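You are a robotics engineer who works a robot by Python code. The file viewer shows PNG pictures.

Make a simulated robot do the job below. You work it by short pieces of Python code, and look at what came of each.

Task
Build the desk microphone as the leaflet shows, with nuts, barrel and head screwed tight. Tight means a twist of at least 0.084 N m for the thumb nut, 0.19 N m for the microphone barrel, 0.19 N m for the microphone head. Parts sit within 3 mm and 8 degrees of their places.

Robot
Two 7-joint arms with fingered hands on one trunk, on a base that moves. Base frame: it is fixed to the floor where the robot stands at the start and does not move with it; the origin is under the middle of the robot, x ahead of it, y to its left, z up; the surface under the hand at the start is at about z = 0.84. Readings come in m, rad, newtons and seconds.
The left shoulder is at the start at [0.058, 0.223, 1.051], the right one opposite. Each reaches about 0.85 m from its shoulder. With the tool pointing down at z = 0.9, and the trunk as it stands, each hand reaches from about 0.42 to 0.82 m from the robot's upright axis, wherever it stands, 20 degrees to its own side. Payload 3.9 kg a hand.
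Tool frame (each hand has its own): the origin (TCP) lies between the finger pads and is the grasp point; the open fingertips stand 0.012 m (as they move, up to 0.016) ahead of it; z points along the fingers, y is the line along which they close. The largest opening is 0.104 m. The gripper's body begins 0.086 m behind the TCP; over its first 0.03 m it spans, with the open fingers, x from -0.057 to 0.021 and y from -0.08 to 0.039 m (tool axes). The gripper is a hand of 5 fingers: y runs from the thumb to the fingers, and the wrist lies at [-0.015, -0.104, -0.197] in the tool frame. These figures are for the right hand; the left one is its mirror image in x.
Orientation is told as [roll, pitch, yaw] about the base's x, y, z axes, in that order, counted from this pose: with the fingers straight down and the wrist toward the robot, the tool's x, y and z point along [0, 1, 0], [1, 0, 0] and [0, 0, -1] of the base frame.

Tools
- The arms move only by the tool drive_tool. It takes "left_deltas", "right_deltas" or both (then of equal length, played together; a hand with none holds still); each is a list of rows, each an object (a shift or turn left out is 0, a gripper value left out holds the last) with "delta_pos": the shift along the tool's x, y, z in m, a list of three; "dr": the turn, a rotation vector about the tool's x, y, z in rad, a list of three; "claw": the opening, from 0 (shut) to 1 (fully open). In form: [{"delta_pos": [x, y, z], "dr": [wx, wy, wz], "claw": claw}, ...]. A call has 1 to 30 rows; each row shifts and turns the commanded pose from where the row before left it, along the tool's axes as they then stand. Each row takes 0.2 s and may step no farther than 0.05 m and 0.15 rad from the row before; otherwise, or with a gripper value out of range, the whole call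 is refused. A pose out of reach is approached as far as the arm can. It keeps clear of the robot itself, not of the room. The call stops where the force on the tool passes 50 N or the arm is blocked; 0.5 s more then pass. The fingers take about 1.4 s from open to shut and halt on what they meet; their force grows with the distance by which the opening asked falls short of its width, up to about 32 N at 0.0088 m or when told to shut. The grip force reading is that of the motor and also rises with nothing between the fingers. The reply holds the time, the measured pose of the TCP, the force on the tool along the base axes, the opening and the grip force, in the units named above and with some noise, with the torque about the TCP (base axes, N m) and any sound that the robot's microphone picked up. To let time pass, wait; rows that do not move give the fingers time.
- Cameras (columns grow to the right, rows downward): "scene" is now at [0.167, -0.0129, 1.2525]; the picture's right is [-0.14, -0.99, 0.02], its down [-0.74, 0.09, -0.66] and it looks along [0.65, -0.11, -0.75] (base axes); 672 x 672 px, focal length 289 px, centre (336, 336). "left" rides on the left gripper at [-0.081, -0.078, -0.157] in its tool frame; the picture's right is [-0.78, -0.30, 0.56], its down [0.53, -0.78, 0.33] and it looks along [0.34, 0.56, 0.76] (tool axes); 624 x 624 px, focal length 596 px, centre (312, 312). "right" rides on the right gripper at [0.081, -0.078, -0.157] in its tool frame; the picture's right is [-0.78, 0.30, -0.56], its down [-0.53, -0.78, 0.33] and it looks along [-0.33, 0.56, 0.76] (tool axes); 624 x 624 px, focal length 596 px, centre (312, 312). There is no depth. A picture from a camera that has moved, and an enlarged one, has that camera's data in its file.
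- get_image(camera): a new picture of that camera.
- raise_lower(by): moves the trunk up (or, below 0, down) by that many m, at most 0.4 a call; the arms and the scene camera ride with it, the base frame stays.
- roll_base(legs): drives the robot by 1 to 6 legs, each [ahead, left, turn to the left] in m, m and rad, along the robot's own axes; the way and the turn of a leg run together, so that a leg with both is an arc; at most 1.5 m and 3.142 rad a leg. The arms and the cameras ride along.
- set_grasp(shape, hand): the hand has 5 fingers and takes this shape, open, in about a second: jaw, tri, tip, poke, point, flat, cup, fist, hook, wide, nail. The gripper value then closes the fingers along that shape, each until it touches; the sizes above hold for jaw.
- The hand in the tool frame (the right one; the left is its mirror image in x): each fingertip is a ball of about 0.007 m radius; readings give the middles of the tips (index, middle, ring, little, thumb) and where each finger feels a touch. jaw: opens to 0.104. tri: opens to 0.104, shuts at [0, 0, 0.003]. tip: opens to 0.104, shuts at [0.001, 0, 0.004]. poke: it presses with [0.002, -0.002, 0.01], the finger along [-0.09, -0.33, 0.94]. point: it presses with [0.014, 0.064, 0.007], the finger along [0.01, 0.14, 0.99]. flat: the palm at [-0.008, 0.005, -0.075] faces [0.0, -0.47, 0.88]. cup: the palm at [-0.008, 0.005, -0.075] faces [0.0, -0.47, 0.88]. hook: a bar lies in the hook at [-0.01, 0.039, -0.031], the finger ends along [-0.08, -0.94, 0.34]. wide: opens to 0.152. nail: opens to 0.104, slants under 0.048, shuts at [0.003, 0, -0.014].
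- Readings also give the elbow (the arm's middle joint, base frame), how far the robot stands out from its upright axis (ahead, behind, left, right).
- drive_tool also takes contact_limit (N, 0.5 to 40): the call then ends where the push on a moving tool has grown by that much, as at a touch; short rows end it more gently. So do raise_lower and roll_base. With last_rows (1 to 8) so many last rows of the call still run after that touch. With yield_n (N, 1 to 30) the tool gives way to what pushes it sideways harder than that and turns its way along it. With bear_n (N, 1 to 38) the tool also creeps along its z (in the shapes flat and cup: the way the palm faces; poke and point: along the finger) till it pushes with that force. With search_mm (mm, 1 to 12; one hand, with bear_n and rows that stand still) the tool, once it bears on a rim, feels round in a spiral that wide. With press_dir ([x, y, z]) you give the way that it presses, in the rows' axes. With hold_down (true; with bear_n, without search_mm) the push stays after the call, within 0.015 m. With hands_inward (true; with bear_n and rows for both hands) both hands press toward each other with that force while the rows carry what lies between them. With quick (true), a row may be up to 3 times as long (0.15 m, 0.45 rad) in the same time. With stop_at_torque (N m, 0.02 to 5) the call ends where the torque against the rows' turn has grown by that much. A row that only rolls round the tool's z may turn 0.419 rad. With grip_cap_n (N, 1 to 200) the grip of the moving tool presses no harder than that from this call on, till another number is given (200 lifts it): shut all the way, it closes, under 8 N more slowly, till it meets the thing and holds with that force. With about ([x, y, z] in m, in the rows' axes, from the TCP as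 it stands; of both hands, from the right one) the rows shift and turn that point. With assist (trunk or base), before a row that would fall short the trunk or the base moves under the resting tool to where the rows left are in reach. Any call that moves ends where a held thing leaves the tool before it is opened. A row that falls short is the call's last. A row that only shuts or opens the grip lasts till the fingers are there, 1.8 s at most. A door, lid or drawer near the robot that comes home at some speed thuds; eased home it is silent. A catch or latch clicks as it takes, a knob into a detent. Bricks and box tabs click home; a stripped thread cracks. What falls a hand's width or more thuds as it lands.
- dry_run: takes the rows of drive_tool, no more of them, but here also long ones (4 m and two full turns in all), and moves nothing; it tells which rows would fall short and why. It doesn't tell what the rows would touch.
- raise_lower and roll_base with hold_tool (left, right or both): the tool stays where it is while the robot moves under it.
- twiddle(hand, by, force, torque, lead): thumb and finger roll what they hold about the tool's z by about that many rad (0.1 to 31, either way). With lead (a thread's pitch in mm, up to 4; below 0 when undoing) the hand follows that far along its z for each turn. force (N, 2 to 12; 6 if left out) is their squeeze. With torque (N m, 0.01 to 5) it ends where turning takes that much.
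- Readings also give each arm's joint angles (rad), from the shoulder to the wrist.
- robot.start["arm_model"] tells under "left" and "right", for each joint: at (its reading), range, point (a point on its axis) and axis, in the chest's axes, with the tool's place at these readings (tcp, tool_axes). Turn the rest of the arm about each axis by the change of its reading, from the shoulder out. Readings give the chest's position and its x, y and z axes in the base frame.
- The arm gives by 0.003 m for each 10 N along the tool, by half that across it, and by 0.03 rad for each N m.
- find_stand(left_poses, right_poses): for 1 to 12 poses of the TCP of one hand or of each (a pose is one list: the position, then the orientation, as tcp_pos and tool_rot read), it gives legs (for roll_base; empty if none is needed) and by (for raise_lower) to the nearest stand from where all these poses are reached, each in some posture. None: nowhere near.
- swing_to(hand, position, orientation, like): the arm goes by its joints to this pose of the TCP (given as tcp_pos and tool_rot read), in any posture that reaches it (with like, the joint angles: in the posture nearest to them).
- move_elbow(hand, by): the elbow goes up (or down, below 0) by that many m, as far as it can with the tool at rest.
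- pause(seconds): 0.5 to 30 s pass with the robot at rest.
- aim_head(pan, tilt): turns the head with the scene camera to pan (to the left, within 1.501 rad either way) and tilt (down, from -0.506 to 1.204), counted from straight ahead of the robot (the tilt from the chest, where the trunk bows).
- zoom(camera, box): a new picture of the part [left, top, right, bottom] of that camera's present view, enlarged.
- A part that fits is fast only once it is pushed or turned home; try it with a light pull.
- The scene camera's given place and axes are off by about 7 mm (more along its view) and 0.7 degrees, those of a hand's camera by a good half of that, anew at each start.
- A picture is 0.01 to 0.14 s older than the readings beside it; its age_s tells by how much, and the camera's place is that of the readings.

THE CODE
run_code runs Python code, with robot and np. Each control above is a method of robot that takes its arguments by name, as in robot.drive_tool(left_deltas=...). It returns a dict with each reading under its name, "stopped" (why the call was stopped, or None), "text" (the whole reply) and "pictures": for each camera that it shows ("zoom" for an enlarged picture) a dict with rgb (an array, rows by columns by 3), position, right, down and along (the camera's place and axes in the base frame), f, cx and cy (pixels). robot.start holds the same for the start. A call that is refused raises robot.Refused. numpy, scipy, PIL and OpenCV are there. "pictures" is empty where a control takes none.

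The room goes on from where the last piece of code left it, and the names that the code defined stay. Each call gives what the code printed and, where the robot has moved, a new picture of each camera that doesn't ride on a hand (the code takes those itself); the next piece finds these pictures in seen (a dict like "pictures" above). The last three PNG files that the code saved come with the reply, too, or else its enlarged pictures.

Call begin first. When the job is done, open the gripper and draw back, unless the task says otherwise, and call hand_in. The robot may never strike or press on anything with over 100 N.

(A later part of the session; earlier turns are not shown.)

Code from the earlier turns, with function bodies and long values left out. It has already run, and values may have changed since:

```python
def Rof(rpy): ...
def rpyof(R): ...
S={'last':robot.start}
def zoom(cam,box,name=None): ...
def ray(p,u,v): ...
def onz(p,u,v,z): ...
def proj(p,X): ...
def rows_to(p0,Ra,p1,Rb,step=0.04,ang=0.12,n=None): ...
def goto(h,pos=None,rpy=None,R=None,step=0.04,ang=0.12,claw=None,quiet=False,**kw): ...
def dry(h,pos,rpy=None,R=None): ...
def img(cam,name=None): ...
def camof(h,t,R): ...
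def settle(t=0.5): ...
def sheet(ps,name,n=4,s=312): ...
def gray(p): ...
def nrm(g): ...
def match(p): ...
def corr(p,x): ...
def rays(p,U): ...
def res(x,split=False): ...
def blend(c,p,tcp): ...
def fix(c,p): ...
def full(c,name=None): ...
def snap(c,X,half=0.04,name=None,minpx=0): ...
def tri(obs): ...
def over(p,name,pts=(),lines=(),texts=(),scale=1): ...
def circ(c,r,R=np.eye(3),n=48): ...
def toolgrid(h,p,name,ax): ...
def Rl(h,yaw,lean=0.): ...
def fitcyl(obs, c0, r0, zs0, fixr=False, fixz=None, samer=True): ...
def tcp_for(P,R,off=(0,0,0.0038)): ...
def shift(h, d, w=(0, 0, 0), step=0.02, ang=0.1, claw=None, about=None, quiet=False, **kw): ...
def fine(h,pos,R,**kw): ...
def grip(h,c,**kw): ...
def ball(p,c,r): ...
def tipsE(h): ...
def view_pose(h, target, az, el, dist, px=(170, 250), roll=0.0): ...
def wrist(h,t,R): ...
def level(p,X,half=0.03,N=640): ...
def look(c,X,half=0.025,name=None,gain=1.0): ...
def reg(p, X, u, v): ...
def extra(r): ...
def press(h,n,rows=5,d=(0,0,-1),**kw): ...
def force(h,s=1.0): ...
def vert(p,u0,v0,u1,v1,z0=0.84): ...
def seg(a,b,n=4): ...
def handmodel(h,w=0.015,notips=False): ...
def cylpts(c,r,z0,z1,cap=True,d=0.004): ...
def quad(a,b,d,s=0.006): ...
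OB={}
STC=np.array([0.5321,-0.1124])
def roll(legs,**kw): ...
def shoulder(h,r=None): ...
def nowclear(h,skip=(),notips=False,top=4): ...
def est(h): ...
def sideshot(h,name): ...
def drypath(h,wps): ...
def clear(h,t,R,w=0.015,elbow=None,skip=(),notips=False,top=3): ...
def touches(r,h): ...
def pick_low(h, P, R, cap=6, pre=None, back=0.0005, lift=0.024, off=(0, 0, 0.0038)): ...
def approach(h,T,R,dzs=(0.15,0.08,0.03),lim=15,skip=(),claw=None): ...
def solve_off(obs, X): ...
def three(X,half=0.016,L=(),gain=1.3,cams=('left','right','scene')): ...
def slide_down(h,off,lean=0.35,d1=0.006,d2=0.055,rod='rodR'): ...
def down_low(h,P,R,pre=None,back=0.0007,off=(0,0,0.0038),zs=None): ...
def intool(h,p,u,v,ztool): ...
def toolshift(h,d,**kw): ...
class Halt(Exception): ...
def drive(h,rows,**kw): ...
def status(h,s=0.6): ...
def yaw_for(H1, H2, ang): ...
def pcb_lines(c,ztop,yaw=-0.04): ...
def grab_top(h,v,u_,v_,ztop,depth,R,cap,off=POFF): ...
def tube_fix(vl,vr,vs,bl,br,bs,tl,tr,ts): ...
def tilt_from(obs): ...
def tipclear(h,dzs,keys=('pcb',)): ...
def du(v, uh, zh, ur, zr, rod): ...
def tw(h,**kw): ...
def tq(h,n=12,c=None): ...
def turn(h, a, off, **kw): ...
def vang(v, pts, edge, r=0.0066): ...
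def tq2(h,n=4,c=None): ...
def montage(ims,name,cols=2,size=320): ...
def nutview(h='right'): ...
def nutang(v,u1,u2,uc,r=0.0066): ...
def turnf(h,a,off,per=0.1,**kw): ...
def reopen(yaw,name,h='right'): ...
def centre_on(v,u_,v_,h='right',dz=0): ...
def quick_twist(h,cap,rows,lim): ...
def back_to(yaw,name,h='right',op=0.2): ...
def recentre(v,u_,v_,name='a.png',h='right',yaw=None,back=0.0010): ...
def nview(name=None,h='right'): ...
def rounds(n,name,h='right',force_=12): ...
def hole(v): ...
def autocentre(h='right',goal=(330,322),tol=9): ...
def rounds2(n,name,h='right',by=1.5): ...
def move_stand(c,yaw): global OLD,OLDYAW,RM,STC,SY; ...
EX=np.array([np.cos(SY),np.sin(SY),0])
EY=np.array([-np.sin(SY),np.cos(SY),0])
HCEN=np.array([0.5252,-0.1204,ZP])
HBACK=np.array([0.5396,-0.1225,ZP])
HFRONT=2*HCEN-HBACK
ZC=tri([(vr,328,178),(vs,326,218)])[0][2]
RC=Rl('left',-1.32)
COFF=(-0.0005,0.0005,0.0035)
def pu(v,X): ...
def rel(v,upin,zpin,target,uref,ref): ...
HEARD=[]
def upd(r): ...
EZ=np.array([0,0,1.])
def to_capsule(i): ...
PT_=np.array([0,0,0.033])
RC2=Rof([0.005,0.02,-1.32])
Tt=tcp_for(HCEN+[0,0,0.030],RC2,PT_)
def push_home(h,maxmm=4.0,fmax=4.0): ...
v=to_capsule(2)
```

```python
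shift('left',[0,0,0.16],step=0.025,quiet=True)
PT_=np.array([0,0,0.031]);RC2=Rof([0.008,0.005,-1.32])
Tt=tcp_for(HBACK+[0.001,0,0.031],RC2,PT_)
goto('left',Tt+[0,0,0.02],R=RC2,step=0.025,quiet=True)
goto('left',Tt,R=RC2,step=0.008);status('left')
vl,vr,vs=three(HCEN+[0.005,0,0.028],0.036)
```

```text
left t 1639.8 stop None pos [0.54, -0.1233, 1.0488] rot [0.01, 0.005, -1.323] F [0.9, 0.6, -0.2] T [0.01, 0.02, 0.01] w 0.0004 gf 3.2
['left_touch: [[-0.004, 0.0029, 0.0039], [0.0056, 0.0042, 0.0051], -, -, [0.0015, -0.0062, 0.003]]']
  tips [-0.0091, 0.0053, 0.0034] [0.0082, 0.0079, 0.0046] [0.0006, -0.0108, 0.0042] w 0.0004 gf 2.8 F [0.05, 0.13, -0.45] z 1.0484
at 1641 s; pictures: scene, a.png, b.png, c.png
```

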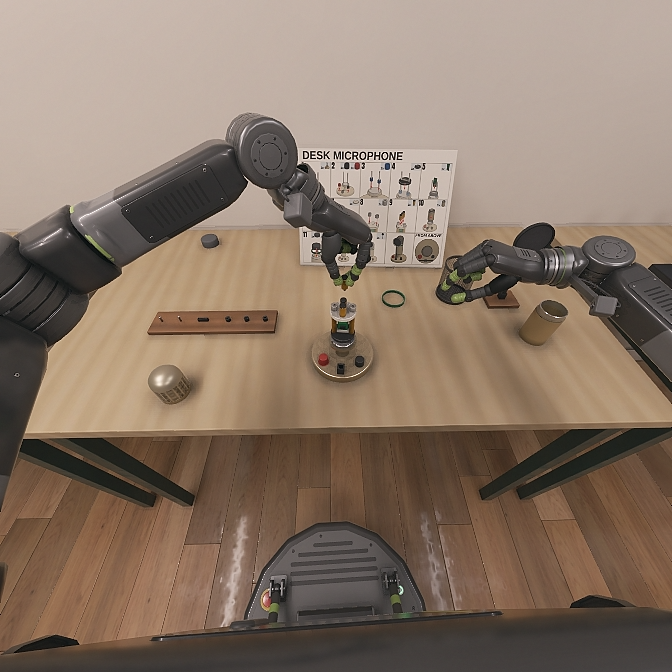

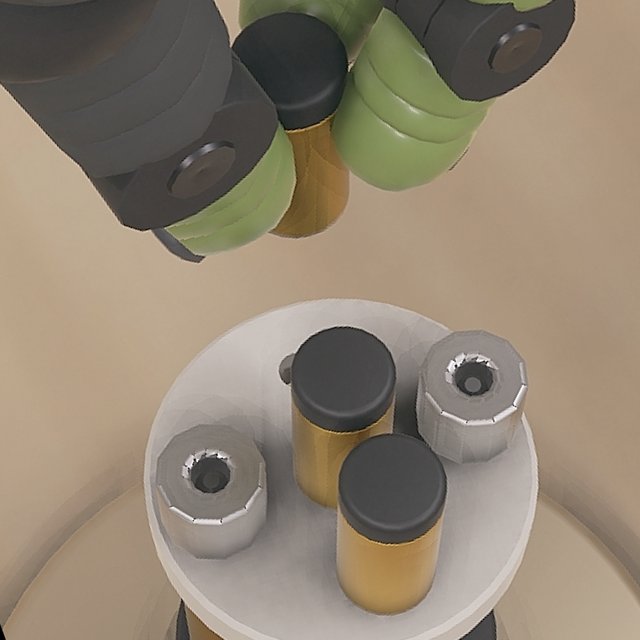

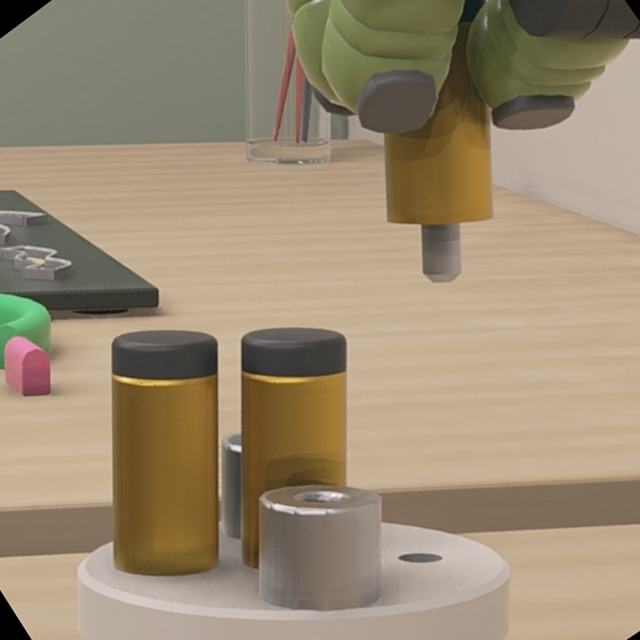

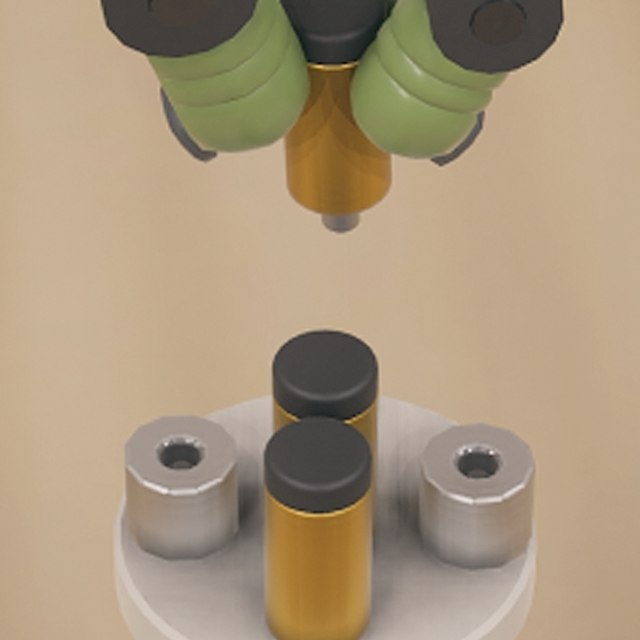

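```python
off=solve_off([(vr,rel(vr,442,1.018,HBACK,420,HBACK)),(vs,rel(vs,340.5,1.018,HBACK,325.5,HCEN+[0,0,0.025]))],HBACK)
tl=tilt_from([(vr,-0.032),(vs,-0.03)]);w=np.cross([tl[0],tl[1],1],[0,0,1])
shift('left',[-off[0],-off[1],-0.010],w,about=HBACK+[0.002,0,0.031],step=0.004,ang=0.03,quiet=True)
r=shift('left',[0,0,-0.017],step=0.002,contact_limit=2.5)
vl,vr,vs=three(HCEN+[0.005,0,0.014],0.03)
```

```text
offset mm [ 2.15 -1.16] resid [0. 0.]
tilt [-0.0238  0.0323] [-0. -0.]
left t 1643.9 stop None pos [0.5392, -0.1237, 1.0212] rot [-0.007, 0.035, -1.312] F [0.5, 0.5, 0.5] T [0.03, -0.02, 0.04] w 0.0004 gf 2.8
at 1644 s; pictures: scene, a.png, b.png, c.png
```

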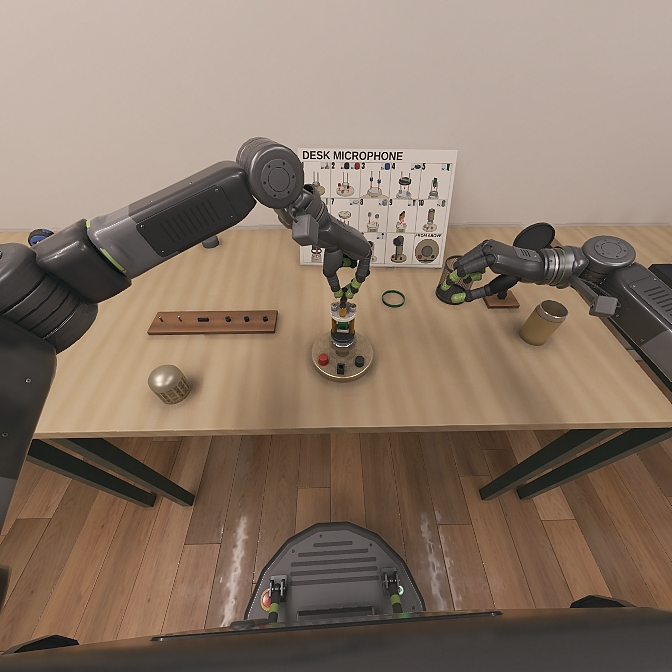

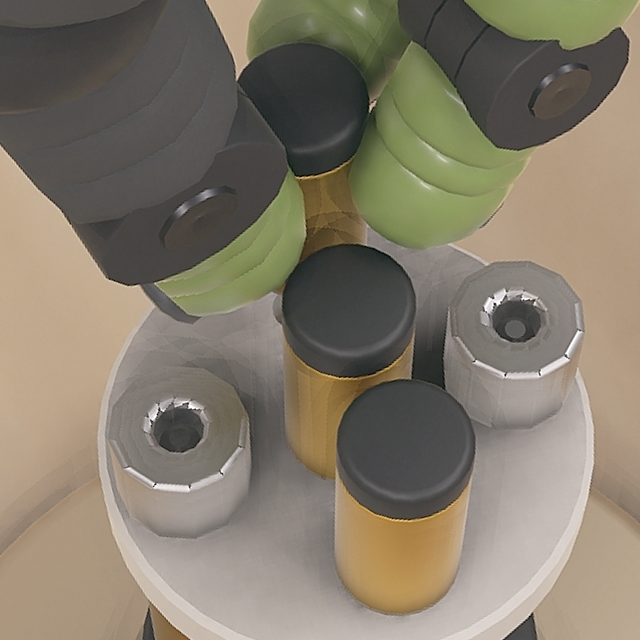

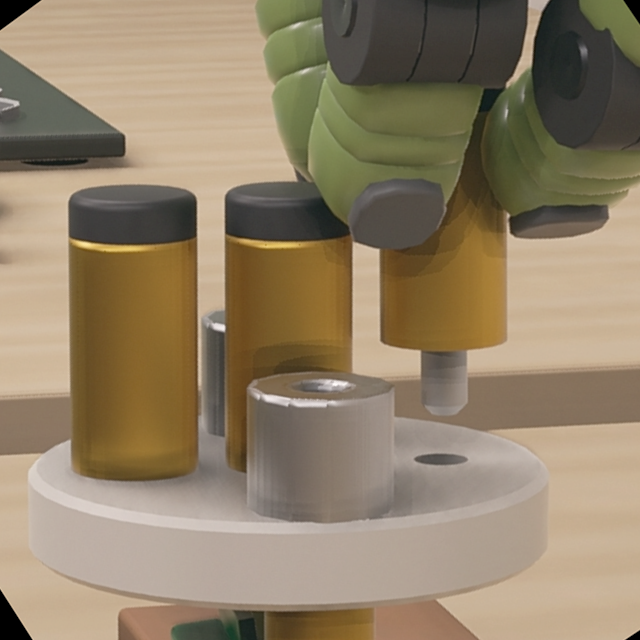

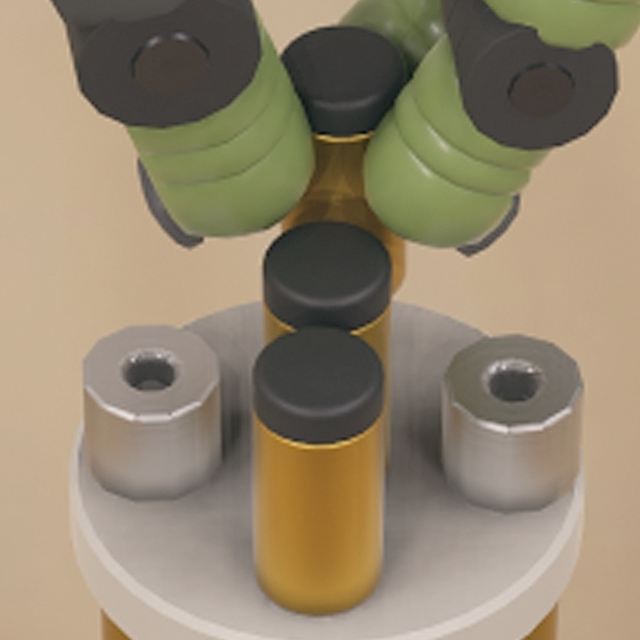

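```python
off=solve_off([(vr,rel(vr,444.5,0.992,HBACK,441,HBACK)),(vs,rel(vs,344,1.0,HBACK,327.5,HCEN+[0,0,0.025]))],HBACK)
shift('left',[-off[0]*0.8,-off[1]*0.8,-0.002],quiet=True)
r=shift('left',[0,0,-0.0075],step=0.0006,contact_limit=2.5);force('left',0.6)
vl,vr,vs=three(HCEN+[0.005,0,0.014],0.03)
```

```text
offset mm [ 0.08 -0.82] resid [0. 0.]
left t 1647.9 stop None pos [0.539, -0.1226, 1.0135] rot [-0.007, 0.035, -1.312] F [0.8, 0.0, 0.2] T [-0.01, 0.03, -0.01] w 0.0004 gf 2.9
F [0.57, -0.67, 0.27] pos [0.539, -0.1226, 1.0135]
at 1649 s; pictures: scene, a.png, b.png, c.png
```

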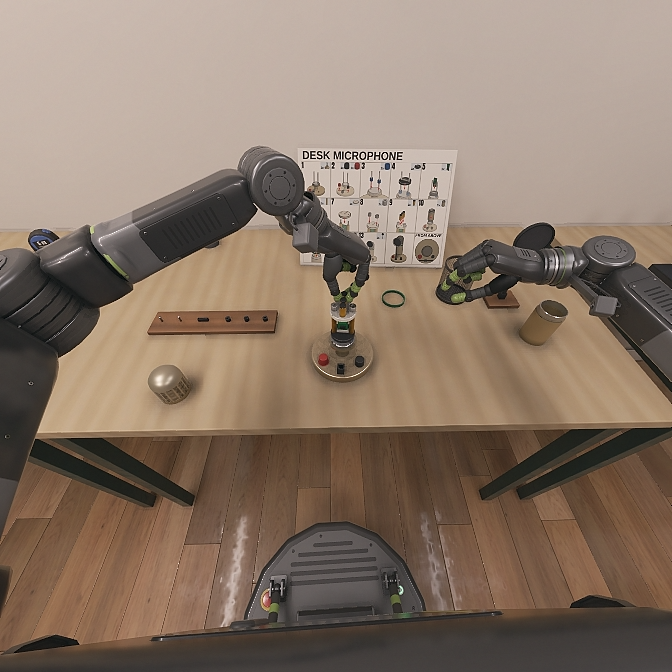

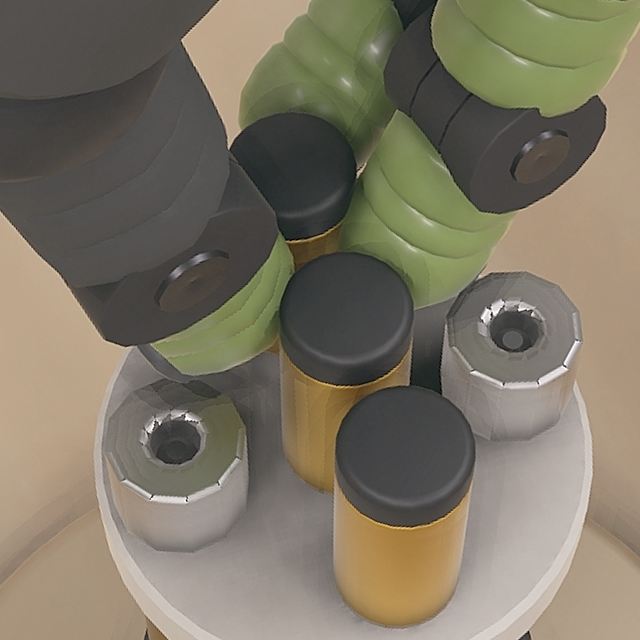

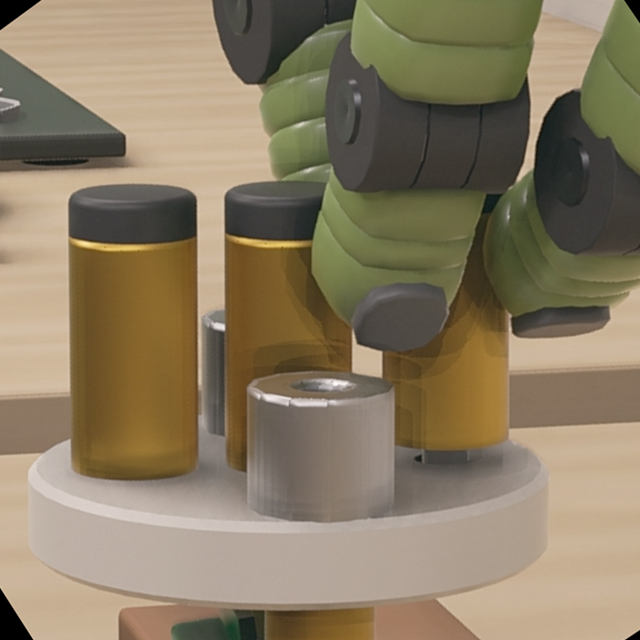

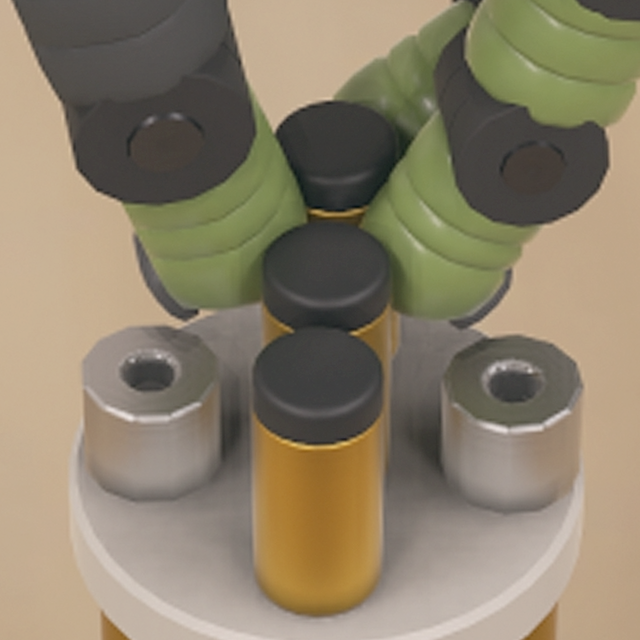

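```python
hs=push_home('left',5.5);print(hs)
if hs:
    shift('left',[0,0,0.0012],quiet=True)
    r=drive('left',[{'claw':0.08},{'claw':0.12},{'claw':0.15}]);status('left',0.5)
    shift('left',[0,0,0.035],step=0.006,quiet=True)
vl,vr,vs=three(HCEN+[0.0,0,0.0],0.04)
```

```text
F [0.45, -0.34, 0.22] pos [0.539, -0.1226, 1.0135]
F [0.46, -0.82, 0.67] pos [0.5397, -0.1232, 1.0128]
F [0.53, -0.79, 0.3] pos [0.5392, -0.1224, 1.0103]
F [1.22, -0.34, 1.78] pos [0.5387, -0.1236, 1.0108]
F [1.05, -0.13, 1.89] pos [0.5386, -0.1235, 1.0106]
F [1.07, 0.31, 2.78] pos [0.5387, -0.1235, 1.0105]
F [0.19, 1.03, 4.63] pos [0.5388, -0.1236, 1.0105]
[]
at 1656 s; pictures: scene, a.png, b.png, c.png
```

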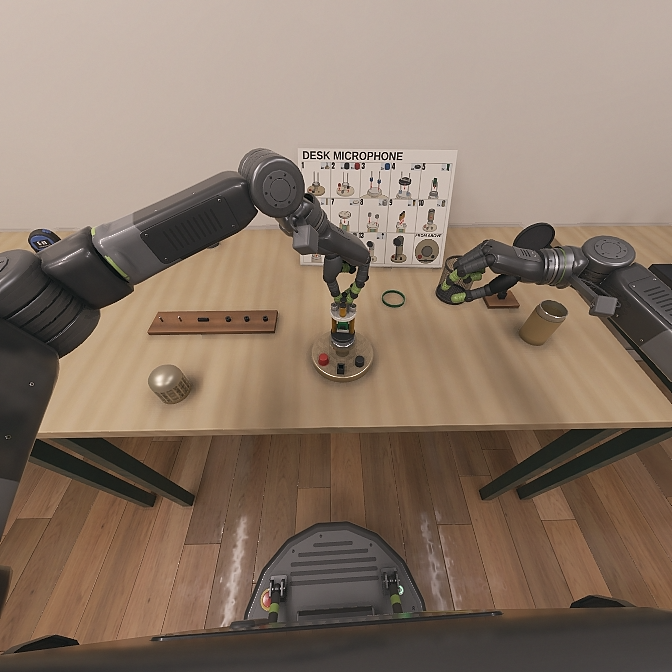

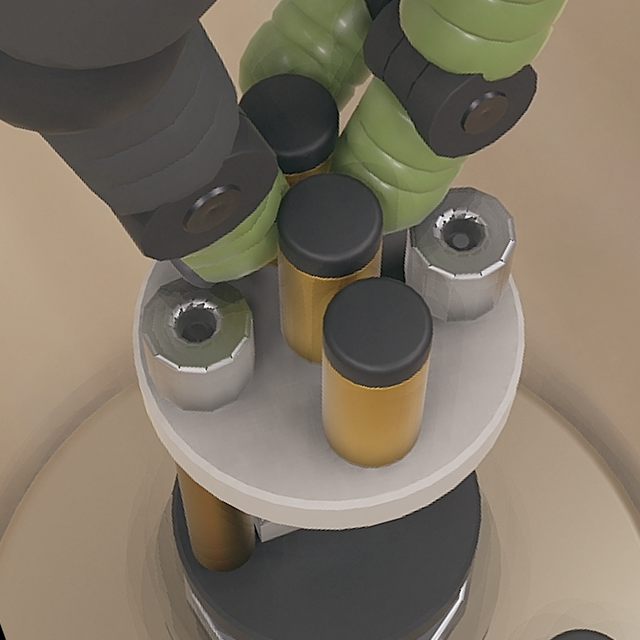

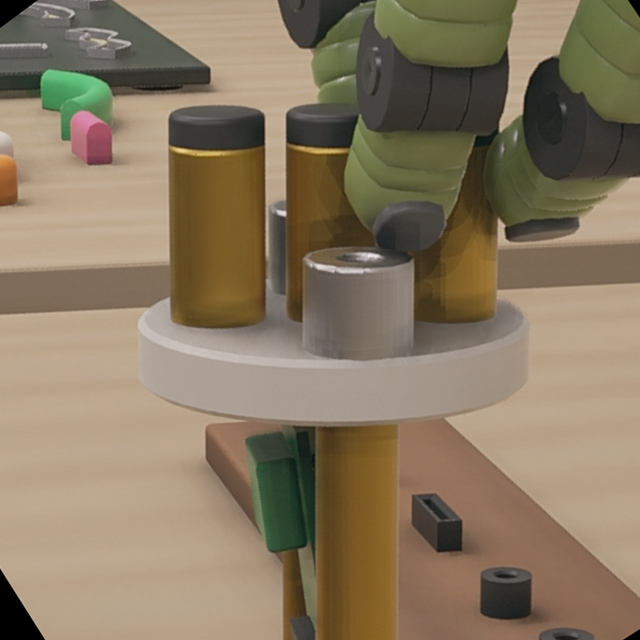

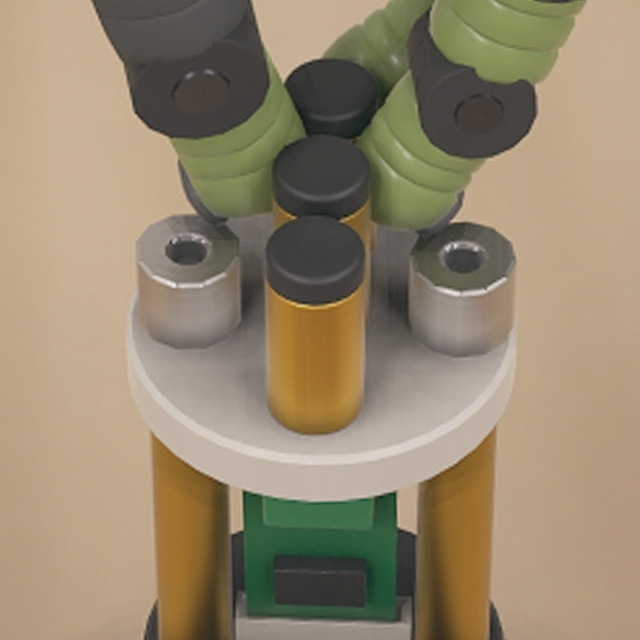

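```python
status('left');print(HEARD)
shift('left',[0,0,0.002],quiet=True)
r=drive('left',[{'claw':0.08},{'claw':0.12},{'claw':0.15}]);status('left',0.5)
shift('left',[0,0,0.035],step=0.006,quiet=True)
vl,vr,vs=three(HCEN+[0.0,0,0.01],0.03)
```

```text
['left_touch: [[-0.0085, 0.0014, 0.0047], [0.0047, 0.0047, 0.0052], -, -, [-0.001, -0.0091, 0.0073]]']
  tips [-0.0088, 0.006, 0.0042] [0.0086, 0.0076, 0.0056] [-0.0006, -0.0121, 0.0041] w 0.0001 gf 3.3 F [0.59, 0.8, 4.68] z 1.0105
[(1615.7, 'heard: snap')]
[]
  tips [-0.0091, 0.0147, 0.003] [0.0088, 0.0142, 0.0044] [0.0002, -0.0161, 0.0029] w 0.0154 gf 0.1 F [-0.04, -0.13, 0.06] z 1.0104
at 1662 s; pictures: scene, a.png, b.png, c.png
```

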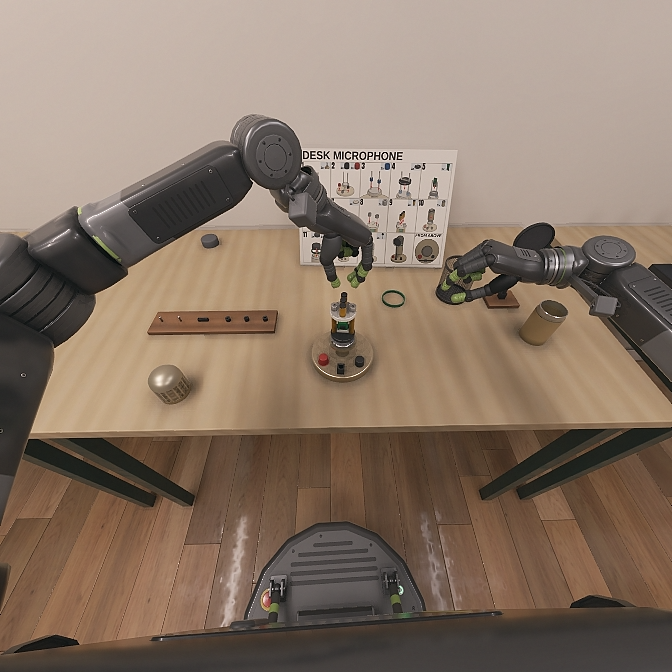

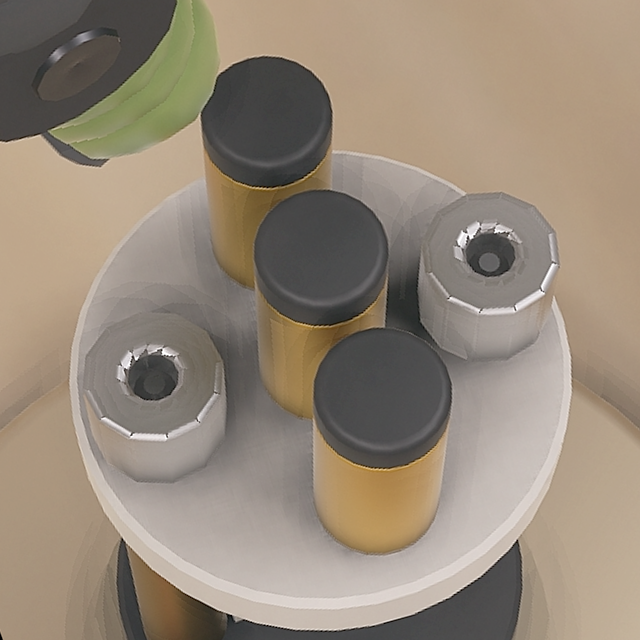

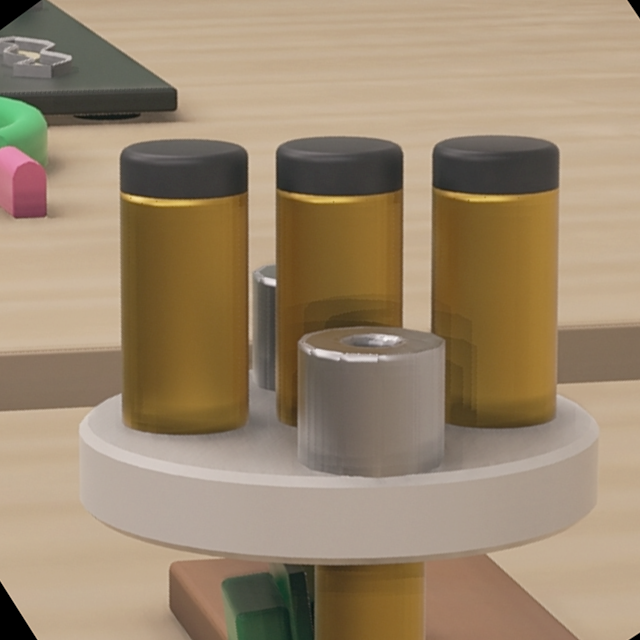

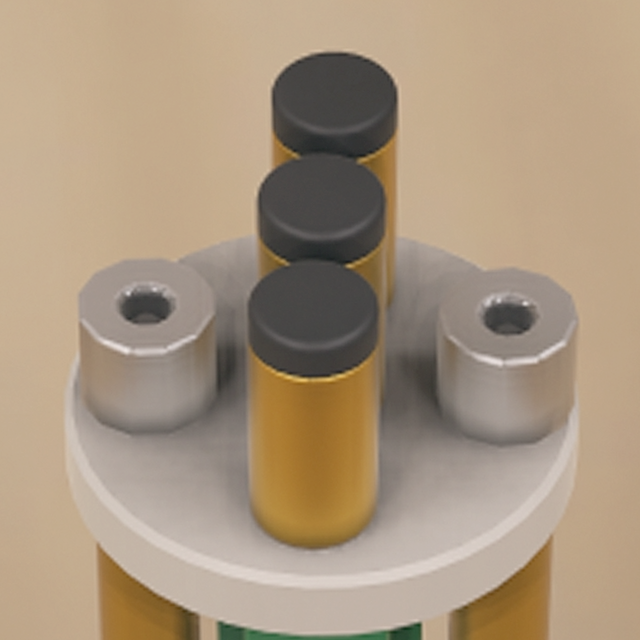

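```python
shift('left',[0,0,0.02],quiet=True)
r=upd(robot.set_grasp(shape='poke',hand='left'));print(r['left_fingertips'])
PK=np.array([-0.002,-0.002,0.010]);RK_=Rof([0,-0.2,-1.32])
top=HBACK+[0.0005,0,0.026]
goto('left',tcp_for(top+[0,0,0.02],RK_,PK),R=RK_,step=0.015,quiet=True)
goto('left',tcp_for(top+[0,0,0.006],RK_,PK),R=RK_,step=0.005,quiet=True)
vl,vr,vs=three(top,0.025)
```

```text
[[-0.0015, 0.0034, 0.0039], [0.0083, -0.0035, -0.0434], [0.0256, -0.0078, -0.0494], [0.0381, -0.0093, -0.056], [-0.012, 0.0002, -0.0357]]
at 1666 s; pictures: scene, a.png, b.png, c.png
```

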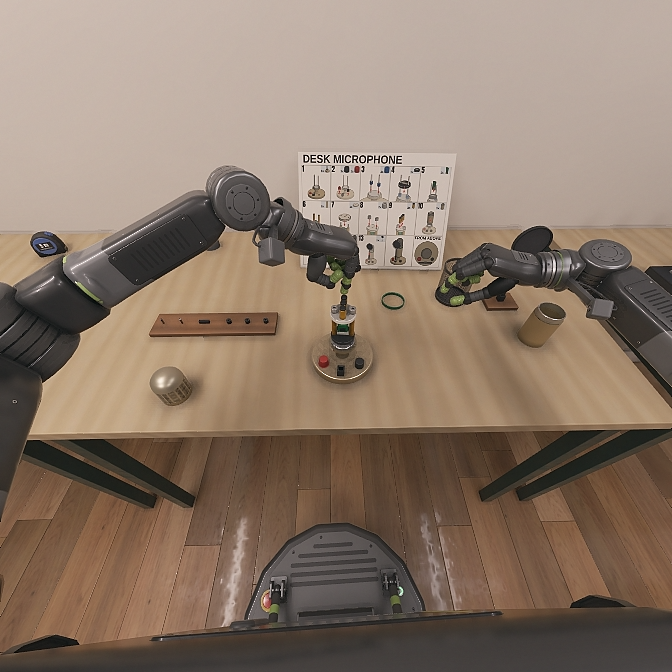

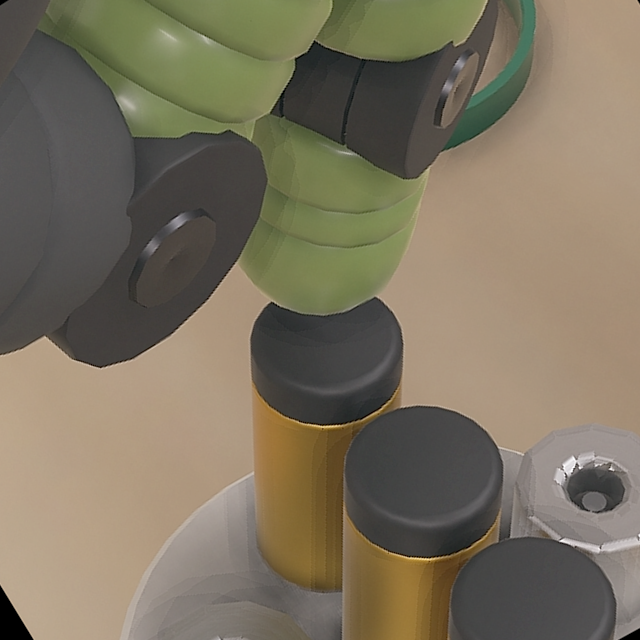

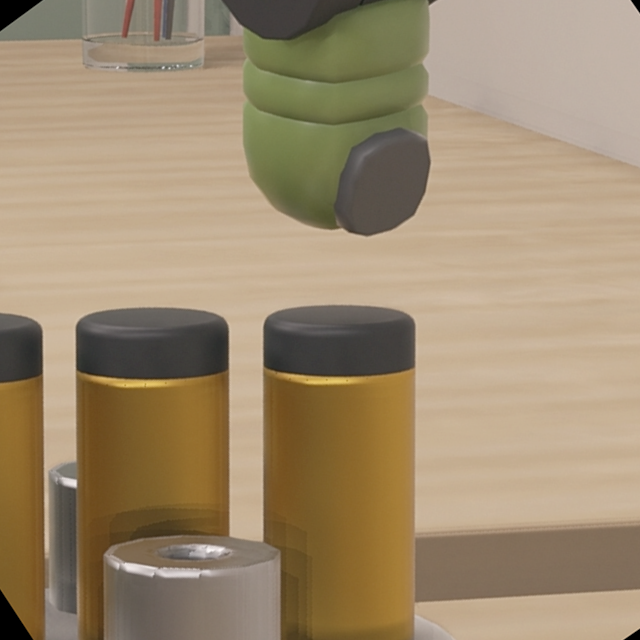

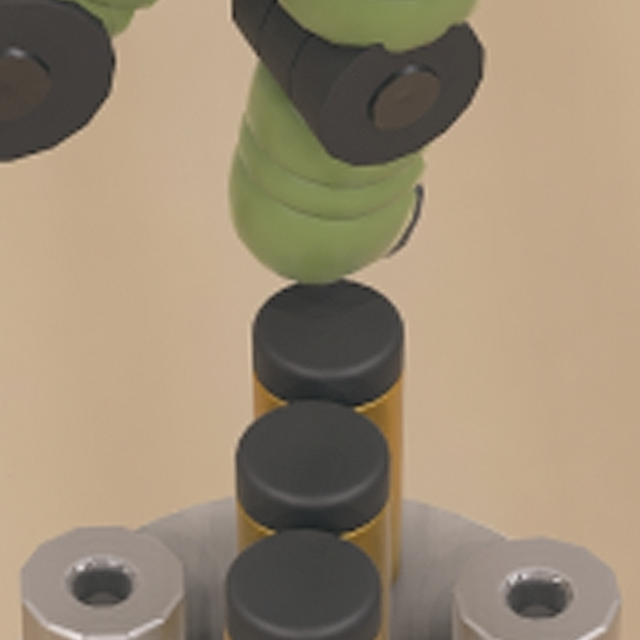

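```python
r=shift('left',[0,0,-0.0065],step=0.001,contact_limit=2.5)
hs=push_home('left',8,fmax=7);print(hs);status('left')
vl,vr,vs=three(top,0.025)
```

```text
left t 1667.9 stop None pos [0.5423, -0.1203, 1.0234] rot [0.001, -0.196, -1.322] F [-0.3, -0.1, 0.4] T [0.02, 0.05, -0.01] w 0.0001 gf 0.1
F [0.08, -0.03, 1.1] pos [0.5419, -0.1207, 1.0234]
F [0.13, -0.25, 1.85] pos [0.5419, -0.1207, 1.0234]
   **  heard: snap
F [-0.04, -0.38, 2.61] pos [0.542, -0.1206, 1.0234]
[(1669.9, 'heard: snap')]
['left_touch: [[-0.0039, 0.003, 0.0111], -, -, -, -]']
  tips [-0.0015, 0.0012, 0.0031] [0.0088, -0.0035, -0.0467] [-0.0057, -0.0034, -0.0406] w 0.0001 gf 0.0 F [-0.47, -0.21, 2.57] z 1.0236
at 1672 s; pictures: scene, a.png, b.png, c.png
```

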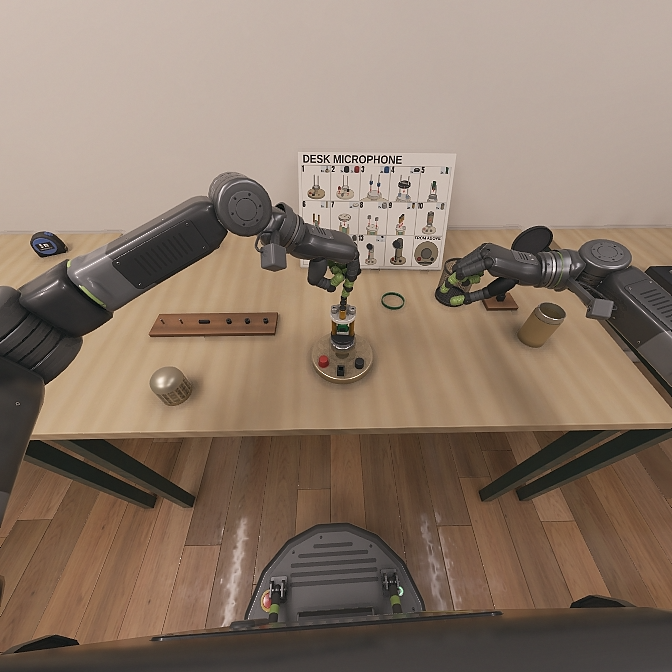

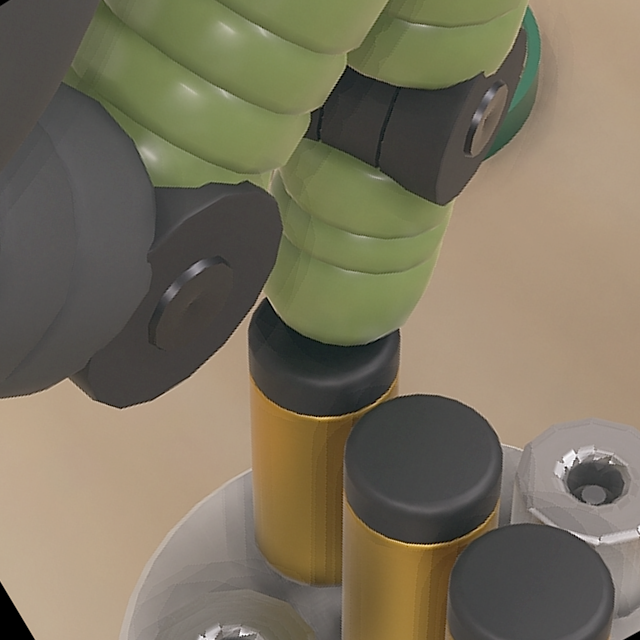

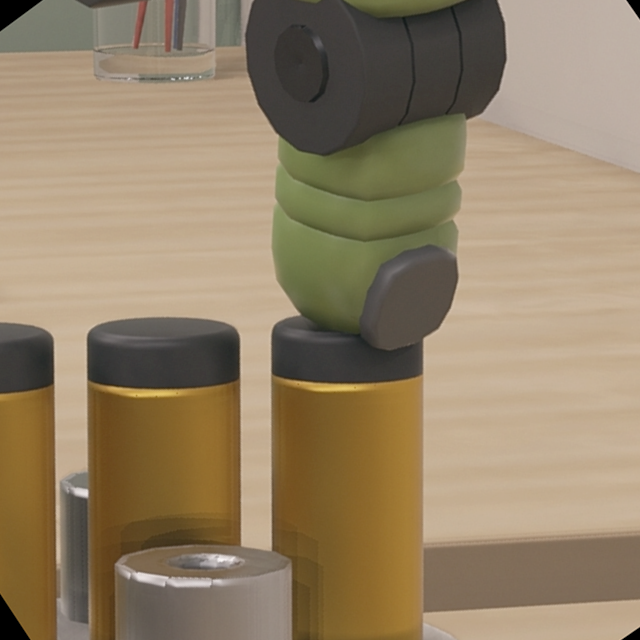

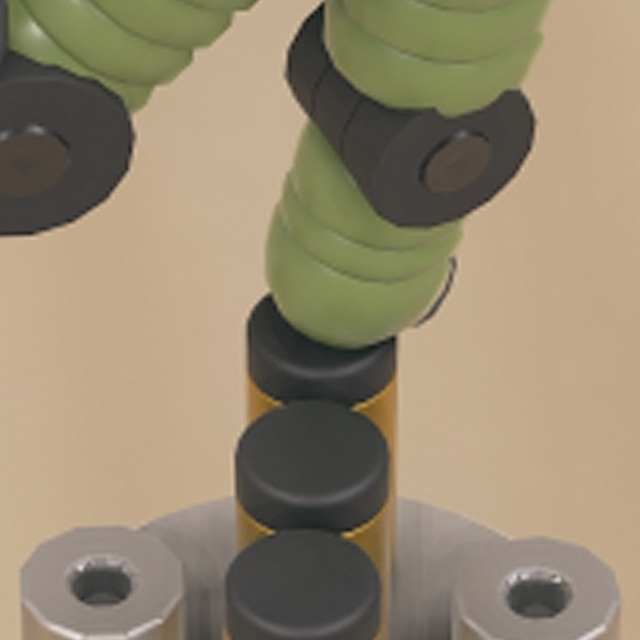

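```python
shift('left',[0,0,0.03],step=0.01,quiet=True);shift('left',[0,0.03,0.03],quiet=True)
OB['caps']=np.vstack([cylpts(p,0.006,0.9875,1.0135) for p in (HFRONT,HCEN,HBACK)]+[cylpts(HCEN+s*0.017*EY,0.0066,0.9875,0.9985) for s in (1,-1)])
VL=view_pose('left',np.array([STC[0],STC[1],0.96]),-1.4,0.14,0.34);print(VL[0],clear('left',*VL,elbow=np.array([0.24,0.39,1.02])))
goto('left',VL[0]+[0,0,0.08],R=VL[1],quiet=True);approach('left',VL[0],VL[1],dzs=(0.04,0.0))
RP=np.stack([EZ,EX,EY],1);print(np.linalg.det(RP),rpyof(RP))
GP=np.array([STC[0],STC[1],0.9675])-EY*0.003
TP_=tcp_for(GP,RP,(0.001,-0.001,0.0035));print(TP_,wrist('right',TP_,RP))
for back in [0.08,0.04,0.02,0.0]:
    print(back,clear('right',TP_-EY*back,RP,w=0.028,elbow=np.array([0.15,-0.55,1.0]),top=6))
drypath('right',[(TP_-EY*0.12+[0,0,0.06],RP),(TP_-EY*0.07,RP),(TP_,RP)])
```

```text
[0.5631 0.0486 0.961 ] [(60, 'head'), (79, 'rack'), (127, 'plate')]
left clear [(81, 'head'), (113, 'rack'), (131, 'plate')] upper arm (141, 'head') elbow [0.2692 0.3471 1.0116]
left clear [(47, 'head'), (78, 'rack'), (133, 'plate')] upper arm (128, 'head') elbow [0.2696 0.34   0.9883]
left t 1677.0 stop None pos [0.5629, 0.0497, 0.9609] rot [-0.017, -0.854, -1.483] F [0.2, 0.2, -0.3] T [0.02, -0.01, -0.01] w 0.0001 gf 0.1
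1.0 [ 1.5708  0.     -0.135 ]
[ 0.5255 -0.1272  0.9665] [ 0.3959 -0.3084  0.9515]
0.08 [(53, 'plate'), (56, 'tubeR'), (57, 'caps'), (59, 'rodR'), (65, 'disc'), (65, 'pcb')]
0.04 [(18, 'plate'), (20, 'tubeR'), (23, 'rodR'), (26, 'caps'), (27, 'pcb'), (38, 'disc')]
0.02 [(6, 'plate'), (9, 'tubeR'), (12, 'pcb'), (12, 'rodR'), (18, 'caps'), (31, 'disc')]
0.0 [(5, 'plate'), (5, 'tubeR'), (7, 'pcb'), (7, 'rodR'), (13, 'caps'), (14, 'disc')]
every row is in reach
at 1677 s; pictures: scene
```

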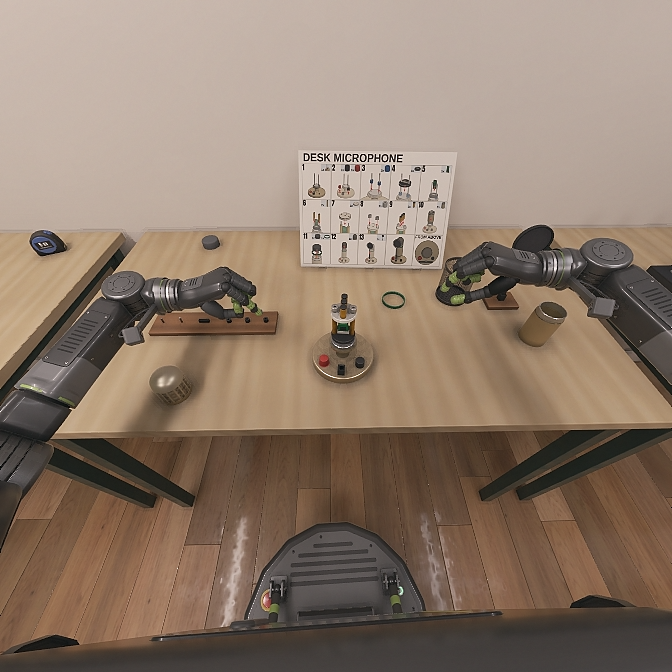

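```python
goto('right',TP_-EY*0.12+[0,0,0.06],R=RP,claw=0.29,quiet=True);nowclear('right');print(S['last']['right_joint angles'])
goto('right',TP_-EY*0.07,R=RP,step=0.02,quiet=True);nowclear('right')
goto('right',TP_-EY*0.04,R=RP,step=0.008,contact_limit=3);nowclear('right')
XB=np.array([STC[0],STC[1],0.96])-EY*0.01
vl,vr,vs=three(XB,0.05)
```

```text
right clear [(97, 'caps'), (98, 'plate'), (101, 'rodR'), (105, 'tubeR')] upper arm (347, 'barrel') elbow [ 0.1196 -0.5862  1.0081]
[0.319, 1.082, -0.497, 2.016, 2.445, -0.176, 0.199]
right clear [(45, 'plate'), (47, 'tubeR'), (49, 'caps'), (50, 'rodR')] upper arm (325, 'barrel') elbow [ 0.1361 -0.5547  0.9613]
right t 1684.2 stop None pos [0.521, -0.1657, 0.9655] rot [1.567, -0.002, -0.139] F [0.4, 0.5, -0.4] T [0.02, 0.01, -0.04] w 0.0266 gf 0.1
right clear [(17, 'plate'), (18, 'tubeR'), (21, 'rodR'), (25, 'caps')] upper arm (302, 'barrel') elbow [ 0.1602 -0.5477  0.9656]
at 1685 s; pictures: scene, a.png, b.png, c.png
```

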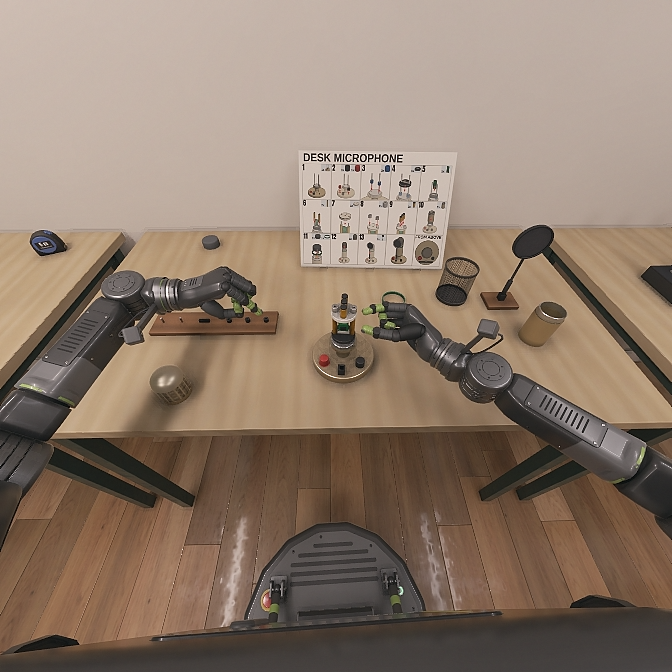

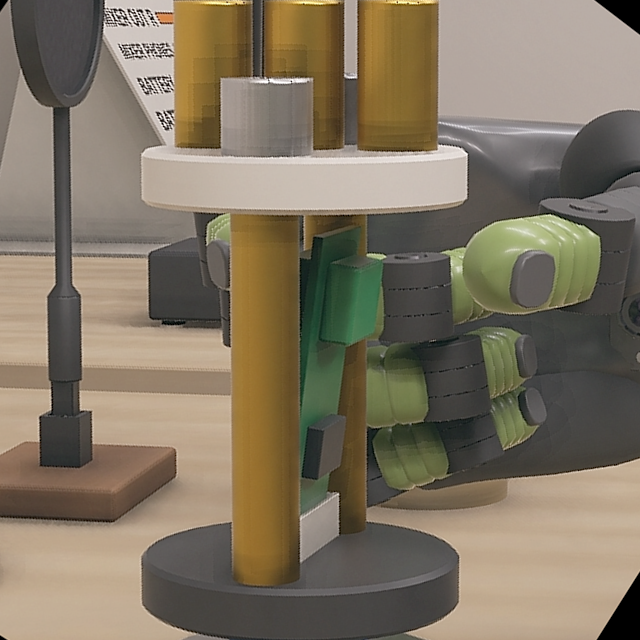

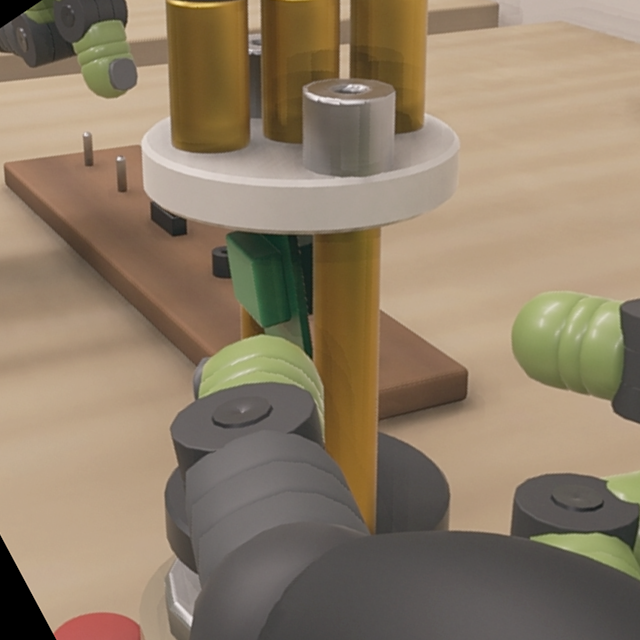

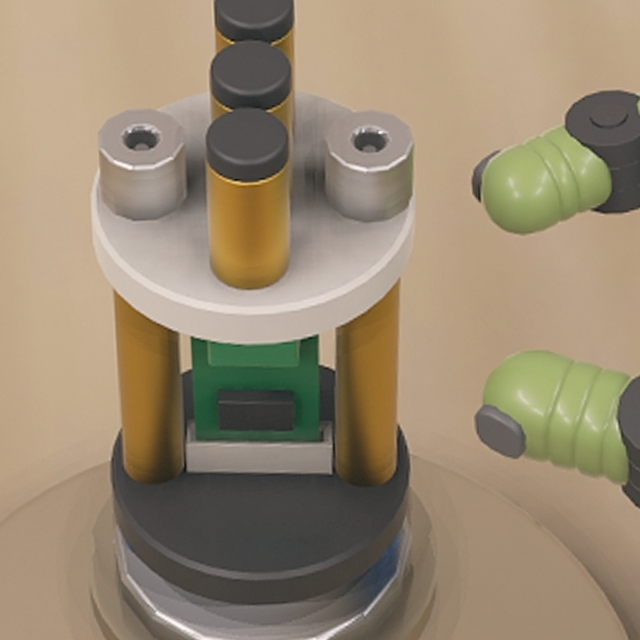

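```python
r=shift('right',EY*0.025-EX*0.0015,step=0.003,contact_limit=2.5)
if not r['stopped']: r=shift('right',EY*0.015,step=0.002,contact_limit=2.5)
status('right')
vl,vr,vs=three(XB,0.05)
```

```text
right t 1687.0 stop None pos [0.5222, -0.1389, 0.9661] rot [1.575, -0.001, -0.142] F [0.8, -0.7, -0.1] T [0.0, -0.03, 0.0] w 0.0266 gf 0.0
right t 1689.0 stop None pos [0.5235, -0.1248, 0.9668] rot [1.575, -0.001, -0.14] F [0.6, -0.2, -0.5] T [-0.03, -0.02, -0.01] w 0.0266 gf 0.0
[]
  tips [0.0007, 0.0222, 0.0035] [-0.0088, -0.0032, -0.0462] [0.0006, -0.0237, 0.0028] w 0.0266 gf 0.0 F [-0.04, -0.1, -0.46] z 0.9666
at 1690 s; pictures: scene, a.png, b.png, c.png
```

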